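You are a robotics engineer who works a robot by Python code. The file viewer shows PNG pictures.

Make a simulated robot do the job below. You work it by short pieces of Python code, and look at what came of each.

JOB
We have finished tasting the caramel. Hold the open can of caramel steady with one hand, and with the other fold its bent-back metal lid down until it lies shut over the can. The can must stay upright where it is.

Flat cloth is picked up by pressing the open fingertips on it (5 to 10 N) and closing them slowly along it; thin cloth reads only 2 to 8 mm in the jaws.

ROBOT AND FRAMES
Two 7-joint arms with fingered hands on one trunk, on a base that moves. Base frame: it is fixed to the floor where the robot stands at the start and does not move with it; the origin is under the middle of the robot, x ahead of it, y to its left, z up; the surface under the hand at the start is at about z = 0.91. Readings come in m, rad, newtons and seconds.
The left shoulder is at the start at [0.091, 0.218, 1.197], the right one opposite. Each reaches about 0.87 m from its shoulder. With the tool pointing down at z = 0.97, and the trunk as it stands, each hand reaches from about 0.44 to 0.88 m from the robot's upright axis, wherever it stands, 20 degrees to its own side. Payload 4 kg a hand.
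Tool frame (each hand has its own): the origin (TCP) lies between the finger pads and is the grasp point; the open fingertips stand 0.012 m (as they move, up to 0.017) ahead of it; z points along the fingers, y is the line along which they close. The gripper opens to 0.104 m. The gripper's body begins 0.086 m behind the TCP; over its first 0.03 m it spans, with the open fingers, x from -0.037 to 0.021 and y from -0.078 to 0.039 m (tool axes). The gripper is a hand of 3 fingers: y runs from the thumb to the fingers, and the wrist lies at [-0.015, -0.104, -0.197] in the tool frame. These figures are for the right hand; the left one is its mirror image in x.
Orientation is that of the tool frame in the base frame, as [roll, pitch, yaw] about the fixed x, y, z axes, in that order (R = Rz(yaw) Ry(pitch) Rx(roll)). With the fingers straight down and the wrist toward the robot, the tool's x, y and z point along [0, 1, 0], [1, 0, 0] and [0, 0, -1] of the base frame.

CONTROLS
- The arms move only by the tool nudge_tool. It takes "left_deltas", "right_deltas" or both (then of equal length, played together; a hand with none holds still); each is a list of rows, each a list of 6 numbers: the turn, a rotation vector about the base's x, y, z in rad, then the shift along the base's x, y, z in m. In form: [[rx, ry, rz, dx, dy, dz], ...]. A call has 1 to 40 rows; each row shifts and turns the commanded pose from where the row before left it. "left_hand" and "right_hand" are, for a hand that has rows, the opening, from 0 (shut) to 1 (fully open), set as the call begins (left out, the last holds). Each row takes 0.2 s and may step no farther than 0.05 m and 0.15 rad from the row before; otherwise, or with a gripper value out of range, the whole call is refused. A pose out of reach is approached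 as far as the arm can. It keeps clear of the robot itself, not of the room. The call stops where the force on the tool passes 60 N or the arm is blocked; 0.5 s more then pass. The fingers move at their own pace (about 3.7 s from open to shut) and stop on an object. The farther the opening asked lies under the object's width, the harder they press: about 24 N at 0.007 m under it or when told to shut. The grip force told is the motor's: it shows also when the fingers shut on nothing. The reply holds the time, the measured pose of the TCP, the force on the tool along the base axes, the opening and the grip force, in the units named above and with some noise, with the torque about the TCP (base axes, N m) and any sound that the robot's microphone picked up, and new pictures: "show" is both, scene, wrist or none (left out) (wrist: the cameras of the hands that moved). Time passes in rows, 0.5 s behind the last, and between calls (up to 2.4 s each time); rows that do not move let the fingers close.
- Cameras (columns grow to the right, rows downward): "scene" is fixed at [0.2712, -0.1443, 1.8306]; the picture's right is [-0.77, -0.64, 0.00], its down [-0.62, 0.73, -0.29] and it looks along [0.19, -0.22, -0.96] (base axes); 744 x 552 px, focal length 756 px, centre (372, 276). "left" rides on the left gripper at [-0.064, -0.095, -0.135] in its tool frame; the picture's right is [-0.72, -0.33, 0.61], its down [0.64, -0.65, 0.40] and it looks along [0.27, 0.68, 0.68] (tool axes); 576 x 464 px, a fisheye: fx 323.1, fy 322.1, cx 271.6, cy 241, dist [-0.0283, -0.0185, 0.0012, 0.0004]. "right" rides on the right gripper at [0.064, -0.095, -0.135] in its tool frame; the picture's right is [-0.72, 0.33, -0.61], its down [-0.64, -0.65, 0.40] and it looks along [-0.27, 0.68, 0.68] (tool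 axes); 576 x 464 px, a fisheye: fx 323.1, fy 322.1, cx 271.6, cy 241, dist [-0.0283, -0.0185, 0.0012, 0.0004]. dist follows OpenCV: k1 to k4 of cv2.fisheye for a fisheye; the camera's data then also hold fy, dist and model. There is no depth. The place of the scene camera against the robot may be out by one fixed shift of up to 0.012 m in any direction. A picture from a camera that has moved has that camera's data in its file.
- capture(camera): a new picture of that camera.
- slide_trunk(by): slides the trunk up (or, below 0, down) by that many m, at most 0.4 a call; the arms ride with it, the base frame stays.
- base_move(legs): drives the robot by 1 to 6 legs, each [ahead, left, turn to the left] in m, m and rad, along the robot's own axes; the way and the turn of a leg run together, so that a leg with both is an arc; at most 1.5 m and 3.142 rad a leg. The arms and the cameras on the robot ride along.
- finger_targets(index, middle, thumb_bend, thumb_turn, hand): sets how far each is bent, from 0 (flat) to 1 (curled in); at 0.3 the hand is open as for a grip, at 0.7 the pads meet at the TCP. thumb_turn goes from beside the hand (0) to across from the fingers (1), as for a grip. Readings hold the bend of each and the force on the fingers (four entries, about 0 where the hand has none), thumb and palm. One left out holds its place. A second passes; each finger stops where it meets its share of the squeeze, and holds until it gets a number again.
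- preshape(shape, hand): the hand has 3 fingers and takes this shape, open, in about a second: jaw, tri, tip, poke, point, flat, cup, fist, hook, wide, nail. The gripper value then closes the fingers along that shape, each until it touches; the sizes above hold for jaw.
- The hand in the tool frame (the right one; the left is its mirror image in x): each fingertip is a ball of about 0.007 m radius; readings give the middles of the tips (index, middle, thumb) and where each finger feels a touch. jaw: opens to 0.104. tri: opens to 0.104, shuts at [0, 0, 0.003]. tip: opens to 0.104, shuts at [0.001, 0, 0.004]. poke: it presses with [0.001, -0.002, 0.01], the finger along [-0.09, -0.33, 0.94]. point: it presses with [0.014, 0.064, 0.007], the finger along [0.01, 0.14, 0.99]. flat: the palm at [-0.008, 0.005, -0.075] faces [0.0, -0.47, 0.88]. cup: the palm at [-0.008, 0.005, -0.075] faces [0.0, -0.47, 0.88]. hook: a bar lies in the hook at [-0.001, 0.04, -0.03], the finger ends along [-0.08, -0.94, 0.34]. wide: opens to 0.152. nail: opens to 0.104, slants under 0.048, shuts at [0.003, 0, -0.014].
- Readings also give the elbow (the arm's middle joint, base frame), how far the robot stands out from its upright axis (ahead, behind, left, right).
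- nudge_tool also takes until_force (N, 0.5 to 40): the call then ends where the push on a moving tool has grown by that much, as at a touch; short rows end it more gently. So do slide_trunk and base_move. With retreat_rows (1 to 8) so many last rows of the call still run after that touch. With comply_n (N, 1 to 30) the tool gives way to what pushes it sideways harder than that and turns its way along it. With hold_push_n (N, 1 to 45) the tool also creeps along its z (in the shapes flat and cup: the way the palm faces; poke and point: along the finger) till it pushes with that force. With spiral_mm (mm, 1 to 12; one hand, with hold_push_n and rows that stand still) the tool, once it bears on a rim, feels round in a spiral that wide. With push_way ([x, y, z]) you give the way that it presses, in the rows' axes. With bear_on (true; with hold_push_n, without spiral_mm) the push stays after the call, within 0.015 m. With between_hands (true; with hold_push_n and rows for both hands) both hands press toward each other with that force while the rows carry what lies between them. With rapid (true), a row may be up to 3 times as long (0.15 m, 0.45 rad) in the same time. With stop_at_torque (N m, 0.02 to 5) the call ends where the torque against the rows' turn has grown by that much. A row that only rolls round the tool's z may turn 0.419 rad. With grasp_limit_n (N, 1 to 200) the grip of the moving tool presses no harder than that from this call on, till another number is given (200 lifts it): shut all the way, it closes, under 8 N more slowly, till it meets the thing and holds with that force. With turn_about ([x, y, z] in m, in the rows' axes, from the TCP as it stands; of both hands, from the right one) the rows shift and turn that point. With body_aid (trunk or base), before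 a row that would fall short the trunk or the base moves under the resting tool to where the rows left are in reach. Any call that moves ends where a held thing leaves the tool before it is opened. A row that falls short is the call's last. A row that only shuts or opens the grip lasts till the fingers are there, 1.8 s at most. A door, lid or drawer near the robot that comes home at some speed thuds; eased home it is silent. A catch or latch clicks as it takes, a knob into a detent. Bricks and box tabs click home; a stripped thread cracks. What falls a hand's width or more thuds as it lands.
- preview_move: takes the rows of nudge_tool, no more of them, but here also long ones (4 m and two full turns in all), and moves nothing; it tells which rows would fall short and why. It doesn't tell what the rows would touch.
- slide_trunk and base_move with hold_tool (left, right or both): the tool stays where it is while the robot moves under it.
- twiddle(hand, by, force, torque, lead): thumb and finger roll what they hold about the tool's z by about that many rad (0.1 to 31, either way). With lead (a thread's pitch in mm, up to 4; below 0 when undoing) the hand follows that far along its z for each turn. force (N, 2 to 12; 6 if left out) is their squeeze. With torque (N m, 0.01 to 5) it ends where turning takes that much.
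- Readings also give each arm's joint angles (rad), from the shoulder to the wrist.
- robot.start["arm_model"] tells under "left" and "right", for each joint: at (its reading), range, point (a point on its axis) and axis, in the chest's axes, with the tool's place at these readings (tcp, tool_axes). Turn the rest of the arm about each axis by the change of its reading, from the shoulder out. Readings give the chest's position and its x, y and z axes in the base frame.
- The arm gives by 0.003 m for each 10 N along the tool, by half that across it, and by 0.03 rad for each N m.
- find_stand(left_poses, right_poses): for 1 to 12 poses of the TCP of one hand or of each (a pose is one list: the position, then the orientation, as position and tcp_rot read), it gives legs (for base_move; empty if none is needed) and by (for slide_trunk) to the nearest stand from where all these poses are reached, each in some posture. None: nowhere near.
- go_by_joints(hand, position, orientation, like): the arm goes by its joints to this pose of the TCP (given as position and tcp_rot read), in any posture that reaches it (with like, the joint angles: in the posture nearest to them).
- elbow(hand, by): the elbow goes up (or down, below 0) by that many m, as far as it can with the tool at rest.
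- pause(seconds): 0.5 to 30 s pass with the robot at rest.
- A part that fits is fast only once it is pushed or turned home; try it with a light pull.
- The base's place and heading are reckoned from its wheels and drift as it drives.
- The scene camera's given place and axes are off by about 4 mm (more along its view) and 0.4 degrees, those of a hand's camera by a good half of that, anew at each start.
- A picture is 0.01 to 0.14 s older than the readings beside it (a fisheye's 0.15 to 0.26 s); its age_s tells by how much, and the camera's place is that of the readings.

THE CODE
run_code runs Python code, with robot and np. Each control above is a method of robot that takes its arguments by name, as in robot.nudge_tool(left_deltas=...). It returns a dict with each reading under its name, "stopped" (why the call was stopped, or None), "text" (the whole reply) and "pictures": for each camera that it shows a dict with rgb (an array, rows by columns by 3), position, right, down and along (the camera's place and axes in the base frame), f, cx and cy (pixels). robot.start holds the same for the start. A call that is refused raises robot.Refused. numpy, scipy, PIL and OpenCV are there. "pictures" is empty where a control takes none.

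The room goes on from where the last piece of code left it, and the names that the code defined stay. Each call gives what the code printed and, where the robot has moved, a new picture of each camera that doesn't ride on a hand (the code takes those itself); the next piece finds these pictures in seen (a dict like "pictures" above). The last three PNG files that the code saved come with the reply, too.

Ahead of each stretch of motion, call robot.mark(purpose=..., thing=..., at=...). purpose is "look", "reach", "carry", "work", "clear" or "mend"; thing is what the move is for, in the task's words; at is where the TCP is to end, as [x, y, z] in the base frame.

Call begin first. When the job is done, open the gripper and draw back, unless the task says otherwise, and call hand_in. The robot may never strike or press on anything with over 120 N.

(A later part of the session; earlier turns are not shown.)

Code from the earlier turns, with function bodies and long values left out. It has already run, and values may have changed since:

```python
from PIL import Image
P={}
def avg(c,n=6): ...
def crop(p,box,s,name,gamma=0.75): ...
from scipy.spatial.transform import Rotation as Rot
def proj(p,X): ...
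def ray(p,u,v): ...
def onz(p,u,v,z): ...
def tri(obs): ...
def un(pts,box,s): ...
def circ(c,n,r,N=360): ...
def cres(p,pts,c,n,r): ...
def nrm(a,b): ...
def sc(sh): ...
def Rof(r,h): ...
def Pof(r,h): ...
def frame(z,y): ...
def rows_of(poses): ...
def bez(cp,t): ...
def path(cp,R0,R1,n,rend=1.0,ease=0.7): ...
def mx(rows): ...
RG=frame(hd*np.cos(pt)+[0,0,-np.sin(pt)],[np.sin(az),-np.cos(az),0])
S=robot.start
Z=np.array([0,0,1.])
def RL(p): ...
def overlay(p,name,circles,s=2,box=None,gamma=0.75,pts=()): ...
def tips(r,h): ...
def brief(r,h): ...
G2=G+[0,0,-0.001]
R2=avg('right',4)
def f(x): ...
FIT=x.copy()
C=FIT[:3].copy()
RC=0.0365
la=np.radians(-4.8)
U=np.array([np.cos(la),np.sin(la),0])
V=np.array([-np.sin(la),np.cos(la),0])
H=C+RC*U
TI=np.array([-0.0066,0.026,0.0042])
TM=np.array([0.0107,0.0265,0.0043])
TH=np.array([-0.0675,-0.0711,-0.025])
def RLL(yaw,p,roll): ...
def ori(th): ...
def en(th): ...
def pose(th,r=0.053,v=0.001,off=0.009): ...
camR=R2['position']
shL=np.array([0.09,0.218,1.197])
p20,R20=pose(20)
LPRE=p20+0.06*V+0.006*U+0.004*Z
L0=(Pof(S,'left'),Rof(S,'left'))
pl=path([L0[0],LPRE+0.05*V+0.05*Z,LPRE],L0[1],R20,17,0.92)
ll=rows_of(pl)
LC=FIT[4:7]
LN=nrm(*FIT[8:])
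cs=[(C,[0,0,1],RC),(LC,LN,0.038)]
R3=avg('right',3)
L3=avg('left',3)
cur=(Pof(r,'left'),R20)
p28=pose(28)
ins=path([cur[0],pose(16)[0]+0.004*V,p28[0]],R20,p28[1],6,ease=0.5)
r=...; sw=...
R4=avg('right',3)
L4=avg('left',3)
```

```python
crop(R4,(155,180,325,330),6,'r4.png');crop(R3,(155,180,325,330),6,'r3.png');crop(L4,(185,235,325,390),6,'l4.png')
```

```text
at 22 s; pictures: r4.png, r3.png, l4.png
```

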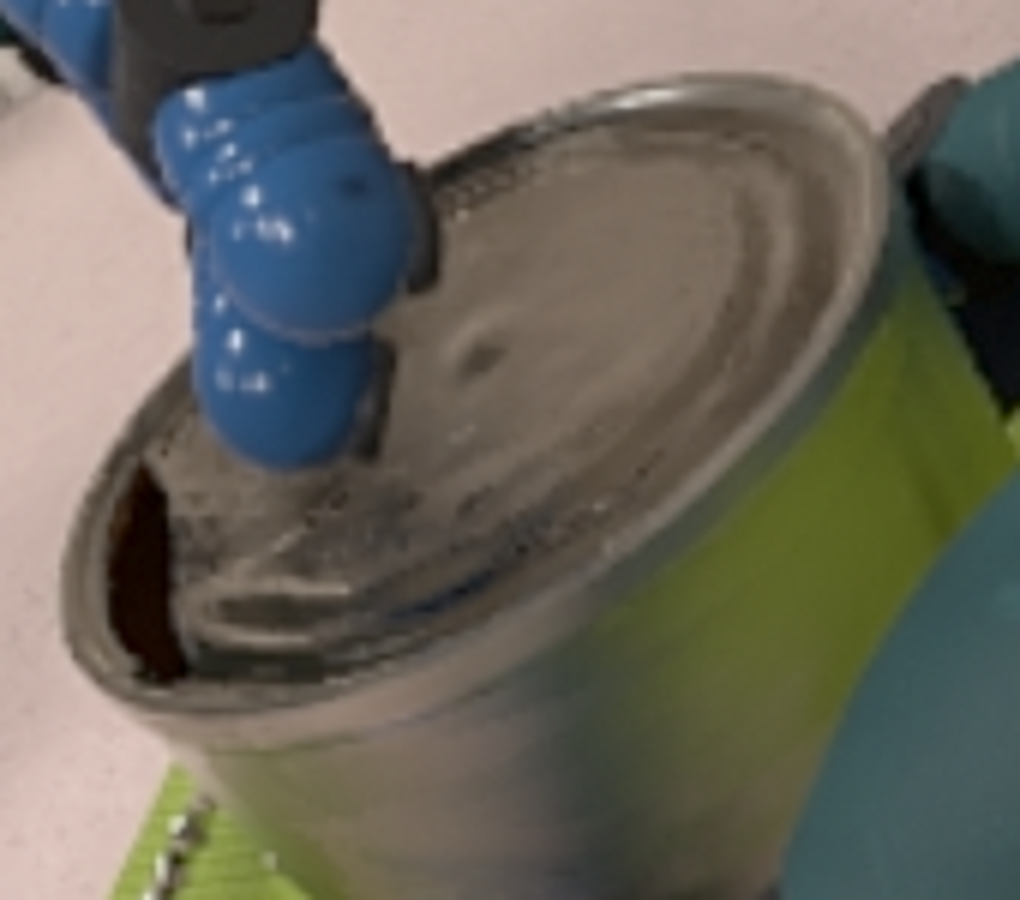

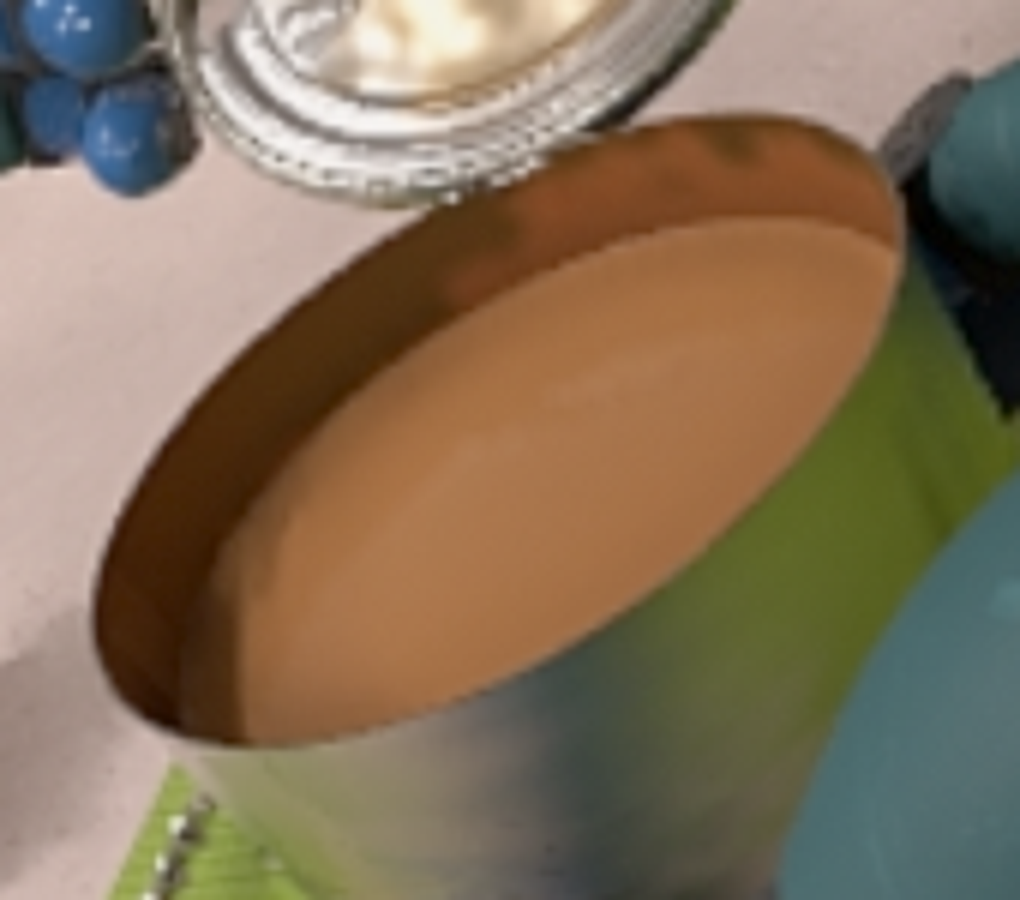

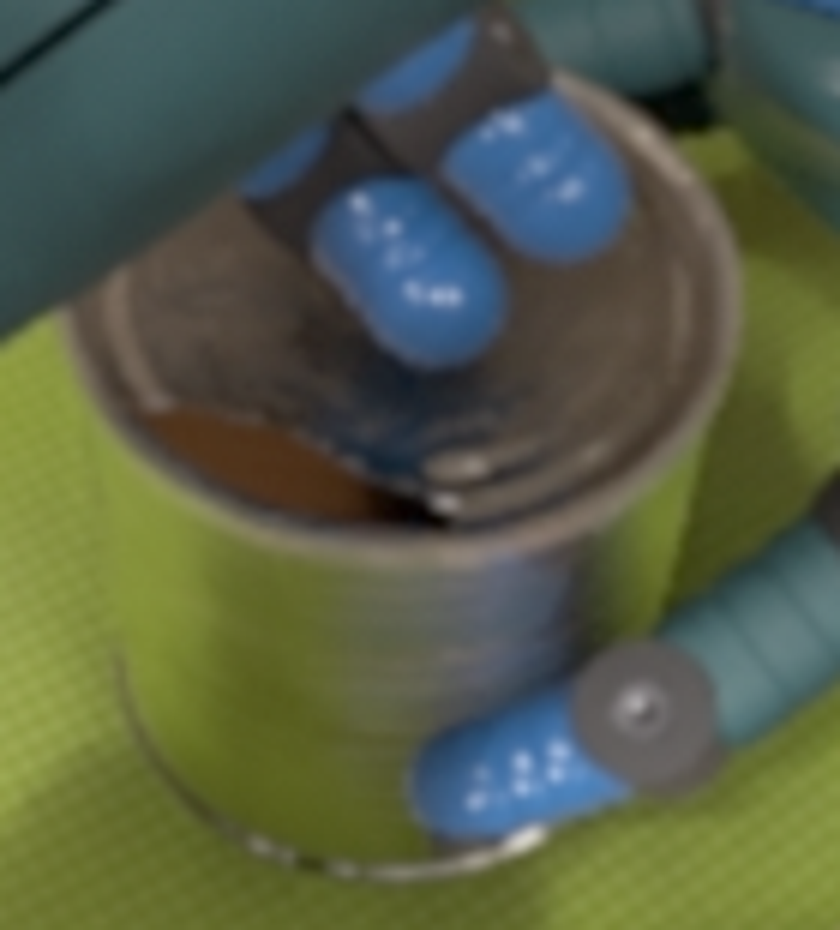

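```python
pE,RE=sw[-1]
LEND=pE+np.array([-0.01,0.14,0.12])
robot.mark(purpose="clear",thing="lid of the can",at=LEND.round(4).tolist())
r=robot.nudge_tool(left_deltas=rows_of(path([pE,pE+[0,0.01,0.08],LEND],RE,RE,9)))
print(r['text'])
R5=avg('right',3);crop(R5,(155,180,325,330),6,'r5.png')
L5=avg('left',3);overlay(L5,'l.png',[])
```

```text
time_s: 24.8
left_position: [0.4841, -0.0999, 1.134]
left_tcp_rot: [3.14, 0.789, 0.967]
left_wrist_force: [0.1, 0.6, -0.7]
left_wrist_torque: [0.0, -0.01, 0.0]
left_opening: 0.1391
left_gripper_force: 0.1
left_shape: fingers
left_bend: [0.54, 0.55, 0.1, 0.0]
left_finger forces: [0.1, 0.0, 0.0, 0.0, 0.0, 0.0]
left_fingertips: [[-0.0066, 0.026, 0.0042], [0.0108, 0.0273, 0.0034], [-0.1082, -0.043, -0.0884]]
left_joint angles: [1.079, 0.597, -0.581, 1.895, 1.428, -1.194, 0.958]
left_elbow: [0.3745, 0.3321, 1.0879]
right_position: [0.5312, -0.2524, 0.9514]
right_tcp_rot: [-3.142, -1.184, 1.13]
right_wrist_force: [-0.7, -0.1, -0.5]
right_wrist_torque: [0.0, -0.01, -0.02]
right_opening: 0.0651
right_gripper_force: 15.2
right_shape: jaw
right_bend: [0.45, 0.43, 0.46, 0.99]
right_finger forces: [9.5, 5.4, 0.0, 0.0, 15.0, 0.0]
right_fingertips: [[0.006, 0.0395, 0.0039], [-0.0103, 0.0422, 0.0042], [-0.0001, -0.0396, 0.0028]]
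right_touch: [[0.0061, 0.0358, 0.0031], [-0.0107, 0.0377, 0.0031], [-0.0006, -0.0351, 0.0]]
right_joint angles: [-0.112, 0.407, 0.253, 2.131, 1.047, -0.922, 0.819]
right_elbow: [0.0626, -0.358, 0.8836]
left joints allow a turn about the tool's z of: [2.443, -2.793]
trunk travel left (down, up): [-0.59, 0.35]
robot x, y, heading: [0.0031, 0.0017, -0.004]
stands out: [0.585, 0.305, 0.406, 0.437]
chest position: [0.0018, -0.0013, 1.1744]
chest axes: [[1.0, -0.0001, -0.0022], [0.0001, 1.0, 0.0008], [0.0022, -0.0008, 1.0]]
at 25 s; pictures: scene, r5.png, l.png
```

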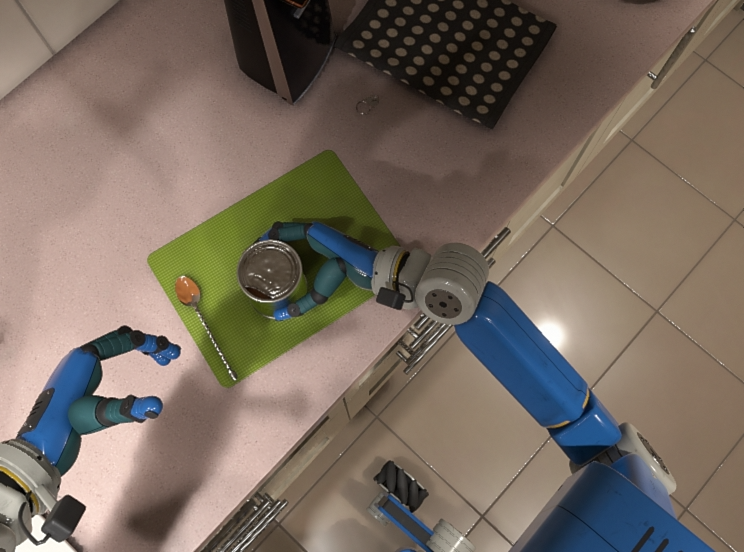

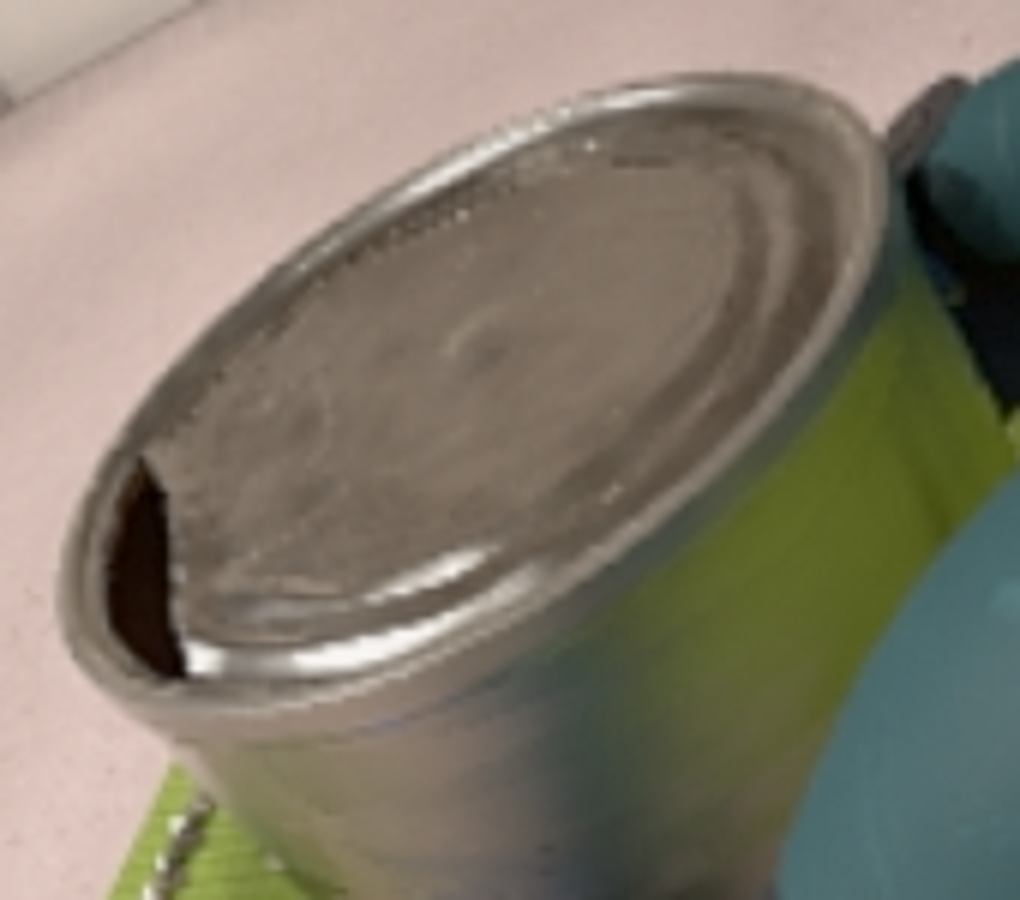

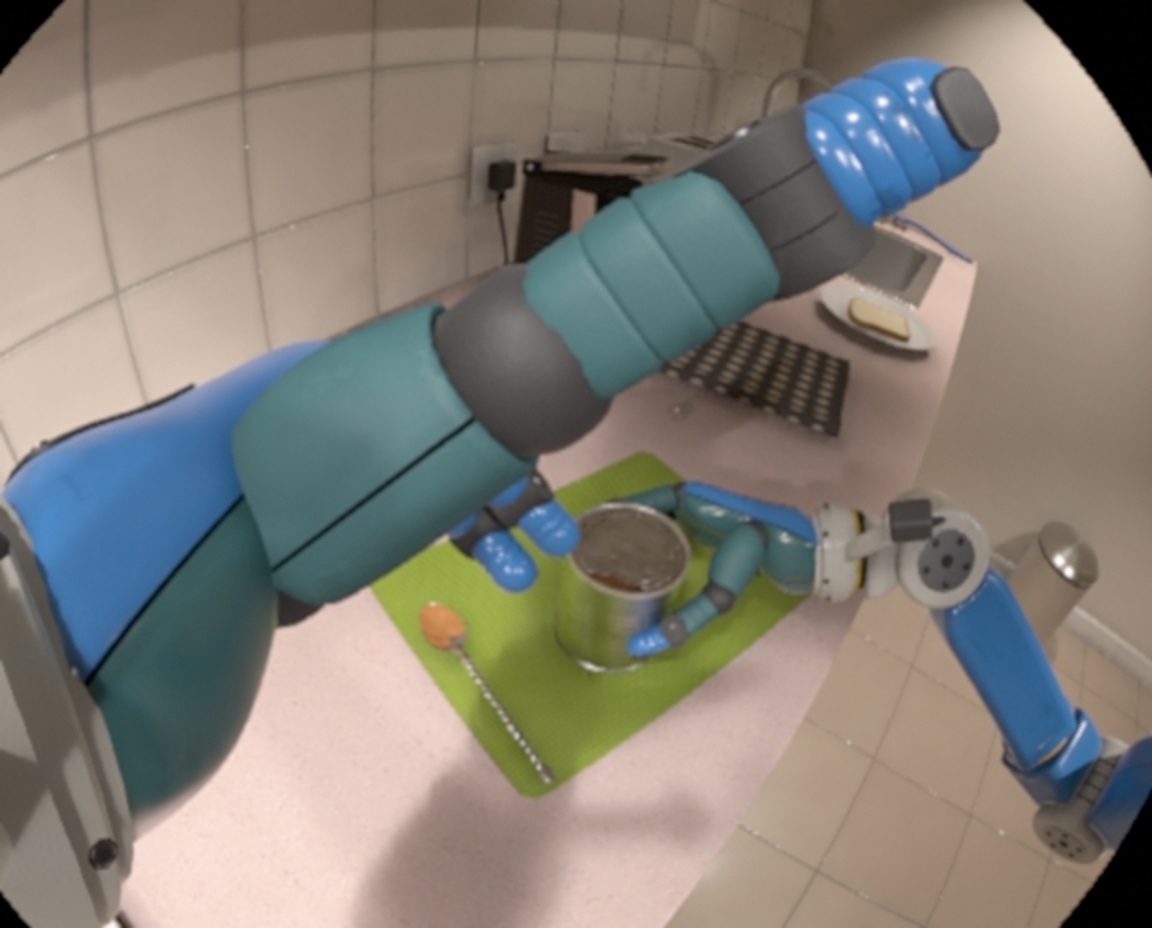

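```python
zt=RG.as_matrix()[:,2]
REND=G2-0.14*zt+[0,0,0.07]
back=rows_of(path([G2,G2-0.12*zt,REND],RG,RG,9))
print(mx(back),robot.preview_move(right_deltas=back)['text'])
robot.mark(purpose="clear",thing="can of caramel",at=REND.round(4).tolist())
r=robot.nudge_tool(right_deltas=[[0]*6],right_hand=1.0)
print(r['right_opening'],r['right_finger forces'])
if r['right_opening']>0.095:
    r=robot.nudge_tool(right_deltas=back)
print(r['text'])
R6=avg('right',3);overlay(R6,'r.png',[(C,[0,0,1],RC)])
S6=avg('scene',3)
a=np.hstack([P['scene']['rgb'][130:410,130:430],S6['rgb'][130:410,130:430]])
Image.fromarray(a).resize((1200,560),Image.BICUBIC).save('cmp.png')
```

```text
(np.float64(0.0), np.float64(0.028)) every row is in reach
right fingertips at the last pose, as now bent (base frame): [[0.515, -0.381, 1.078], [0.514, -0.388, 1.062], [0.441, -0.35, 1.073]]
0.0989 [0.0, 0.0, 0.0, 0.1, 0.0, 0.1]
time_s: 28.0
left_position: [0.4834, -0.1006, 1.134]
left_tcp_rot: [3.14, 0.789, 0.967]
left_wrist_force: [-0.1, -0.4, 0.3]
left_wrist_torque: [0.02, 0.0, 0.02]
left_opening: 0.1391
left_gripper_force: 0.1
left_shape: fingers
left_bend: [0.54, 0.55, 0.09, 0.0]
left_finger forces: [0.0, 0.1, 0.1, 0.0, 0.0, 0.0]
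left_fingertips: [[-0.0066, 0.026, 0.0042], [0.0108, 0.0273, 0.0034], [-0.1082, -0.043, -0.0884]]
left_joint angles: [1.079, 0.597, -0.581, 1.895, 1.429, -1.194, 0.958]
left_elbow: [0.3745, 0.3321, 1.0879]
right_position: [0.4761, -0.3698, 1.0746]
right_tcp_rot: [-3.138, -1.186, 1.126]
right_wrist_force: [-0.8, -0.2, 0.4]
right_wrist_torque: [0.04, 0.01, -0.01]
right_opening: 0.0987
right_gripper_force: 0.2
right_shape: jaw
right_bend: [0.3, 0.3, 0.34, 0.97]
right_finger forces: [0.1, 0.1, 0.0, 0.0, 0.0, 0.1]
right_fingertips: [[0.0061, 0.059, 0.0032], [-0.0103, 0.0587, 0.0038], [0.0, -0.0592, 0.0029]]
right_joint angles: [-0.154, 0.702, 0.665, 2.149, 1.473, -1.129, 0.878]
right_elbow: [0.0445, -0.4469, 0.9436]
right joints allow a turn about the tool's z of: [2.793, -3.491]
trunk travel left (down, up): [-0.59, 0.35]
robot x, y, heading: [0.0031, 0.0017, -0.004]
stands out: [0.562, 0.305, 0.406, 0.553]
chest position: [0.0016, -0.002, 1.1744]
chest axes: [[1.0, 0.0, -0.0021], [0.0, 1.0, 0.0013], [0.0021, -0.0013, 1.0]]
at 28 s; pictures: scene, r.png, cmp.png
```

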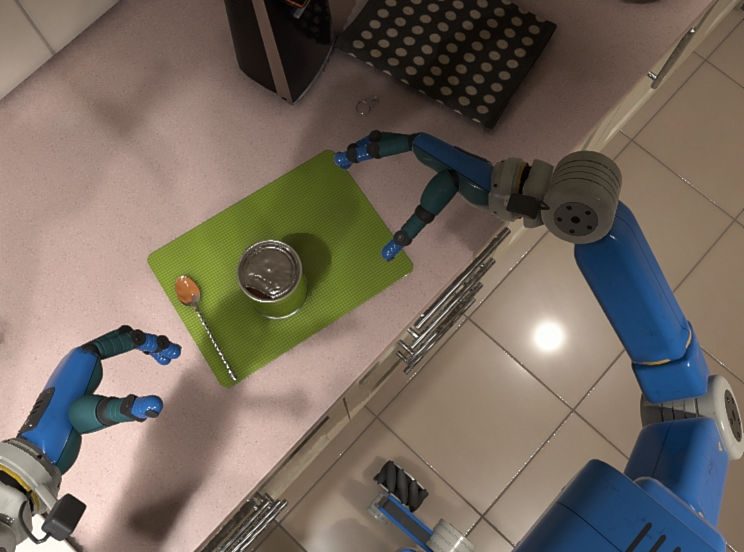

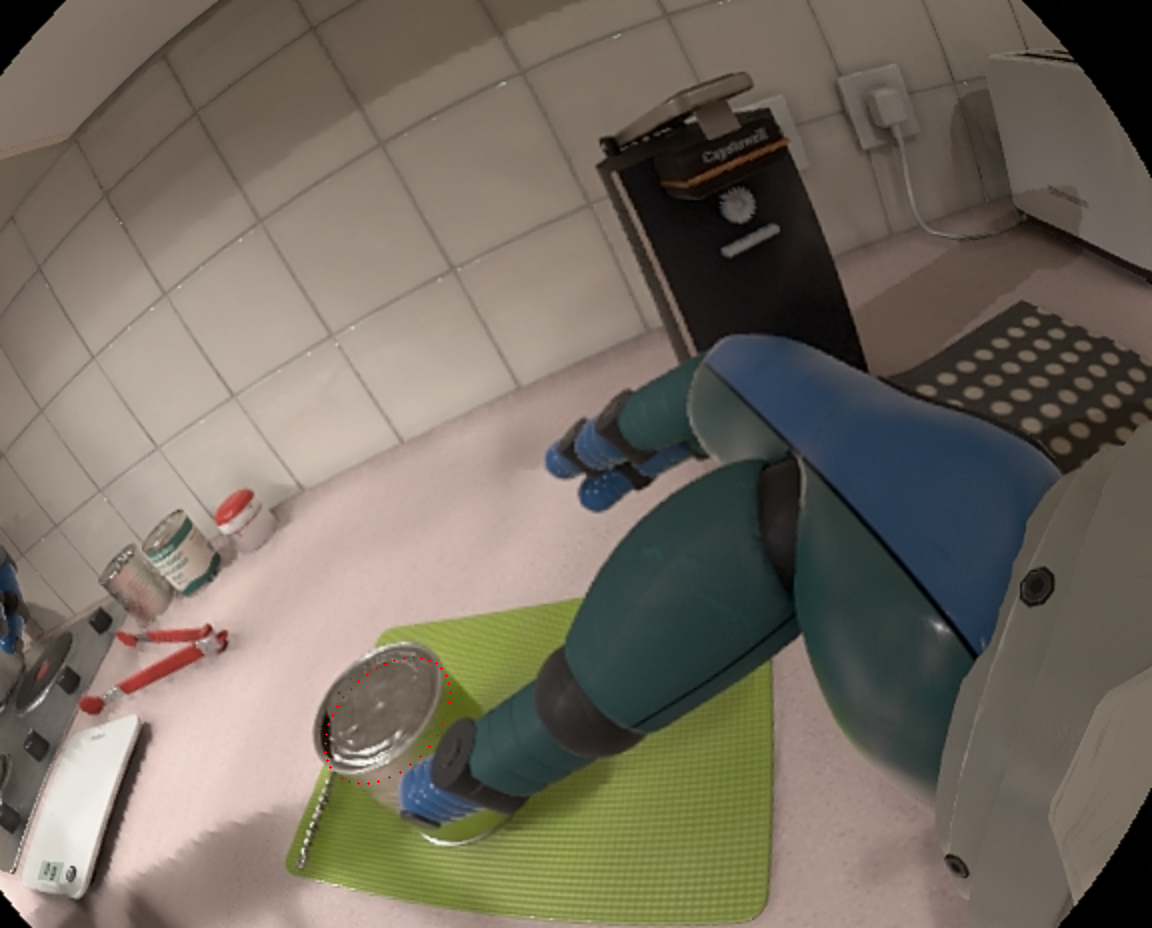

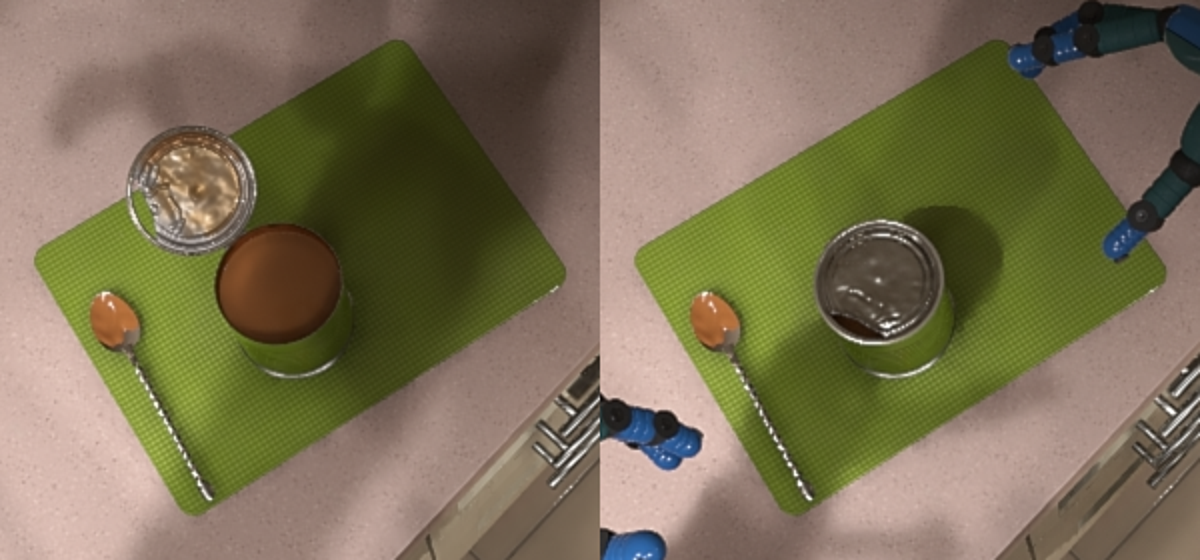

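Request:
hand_in()

```text
Handed in.
```

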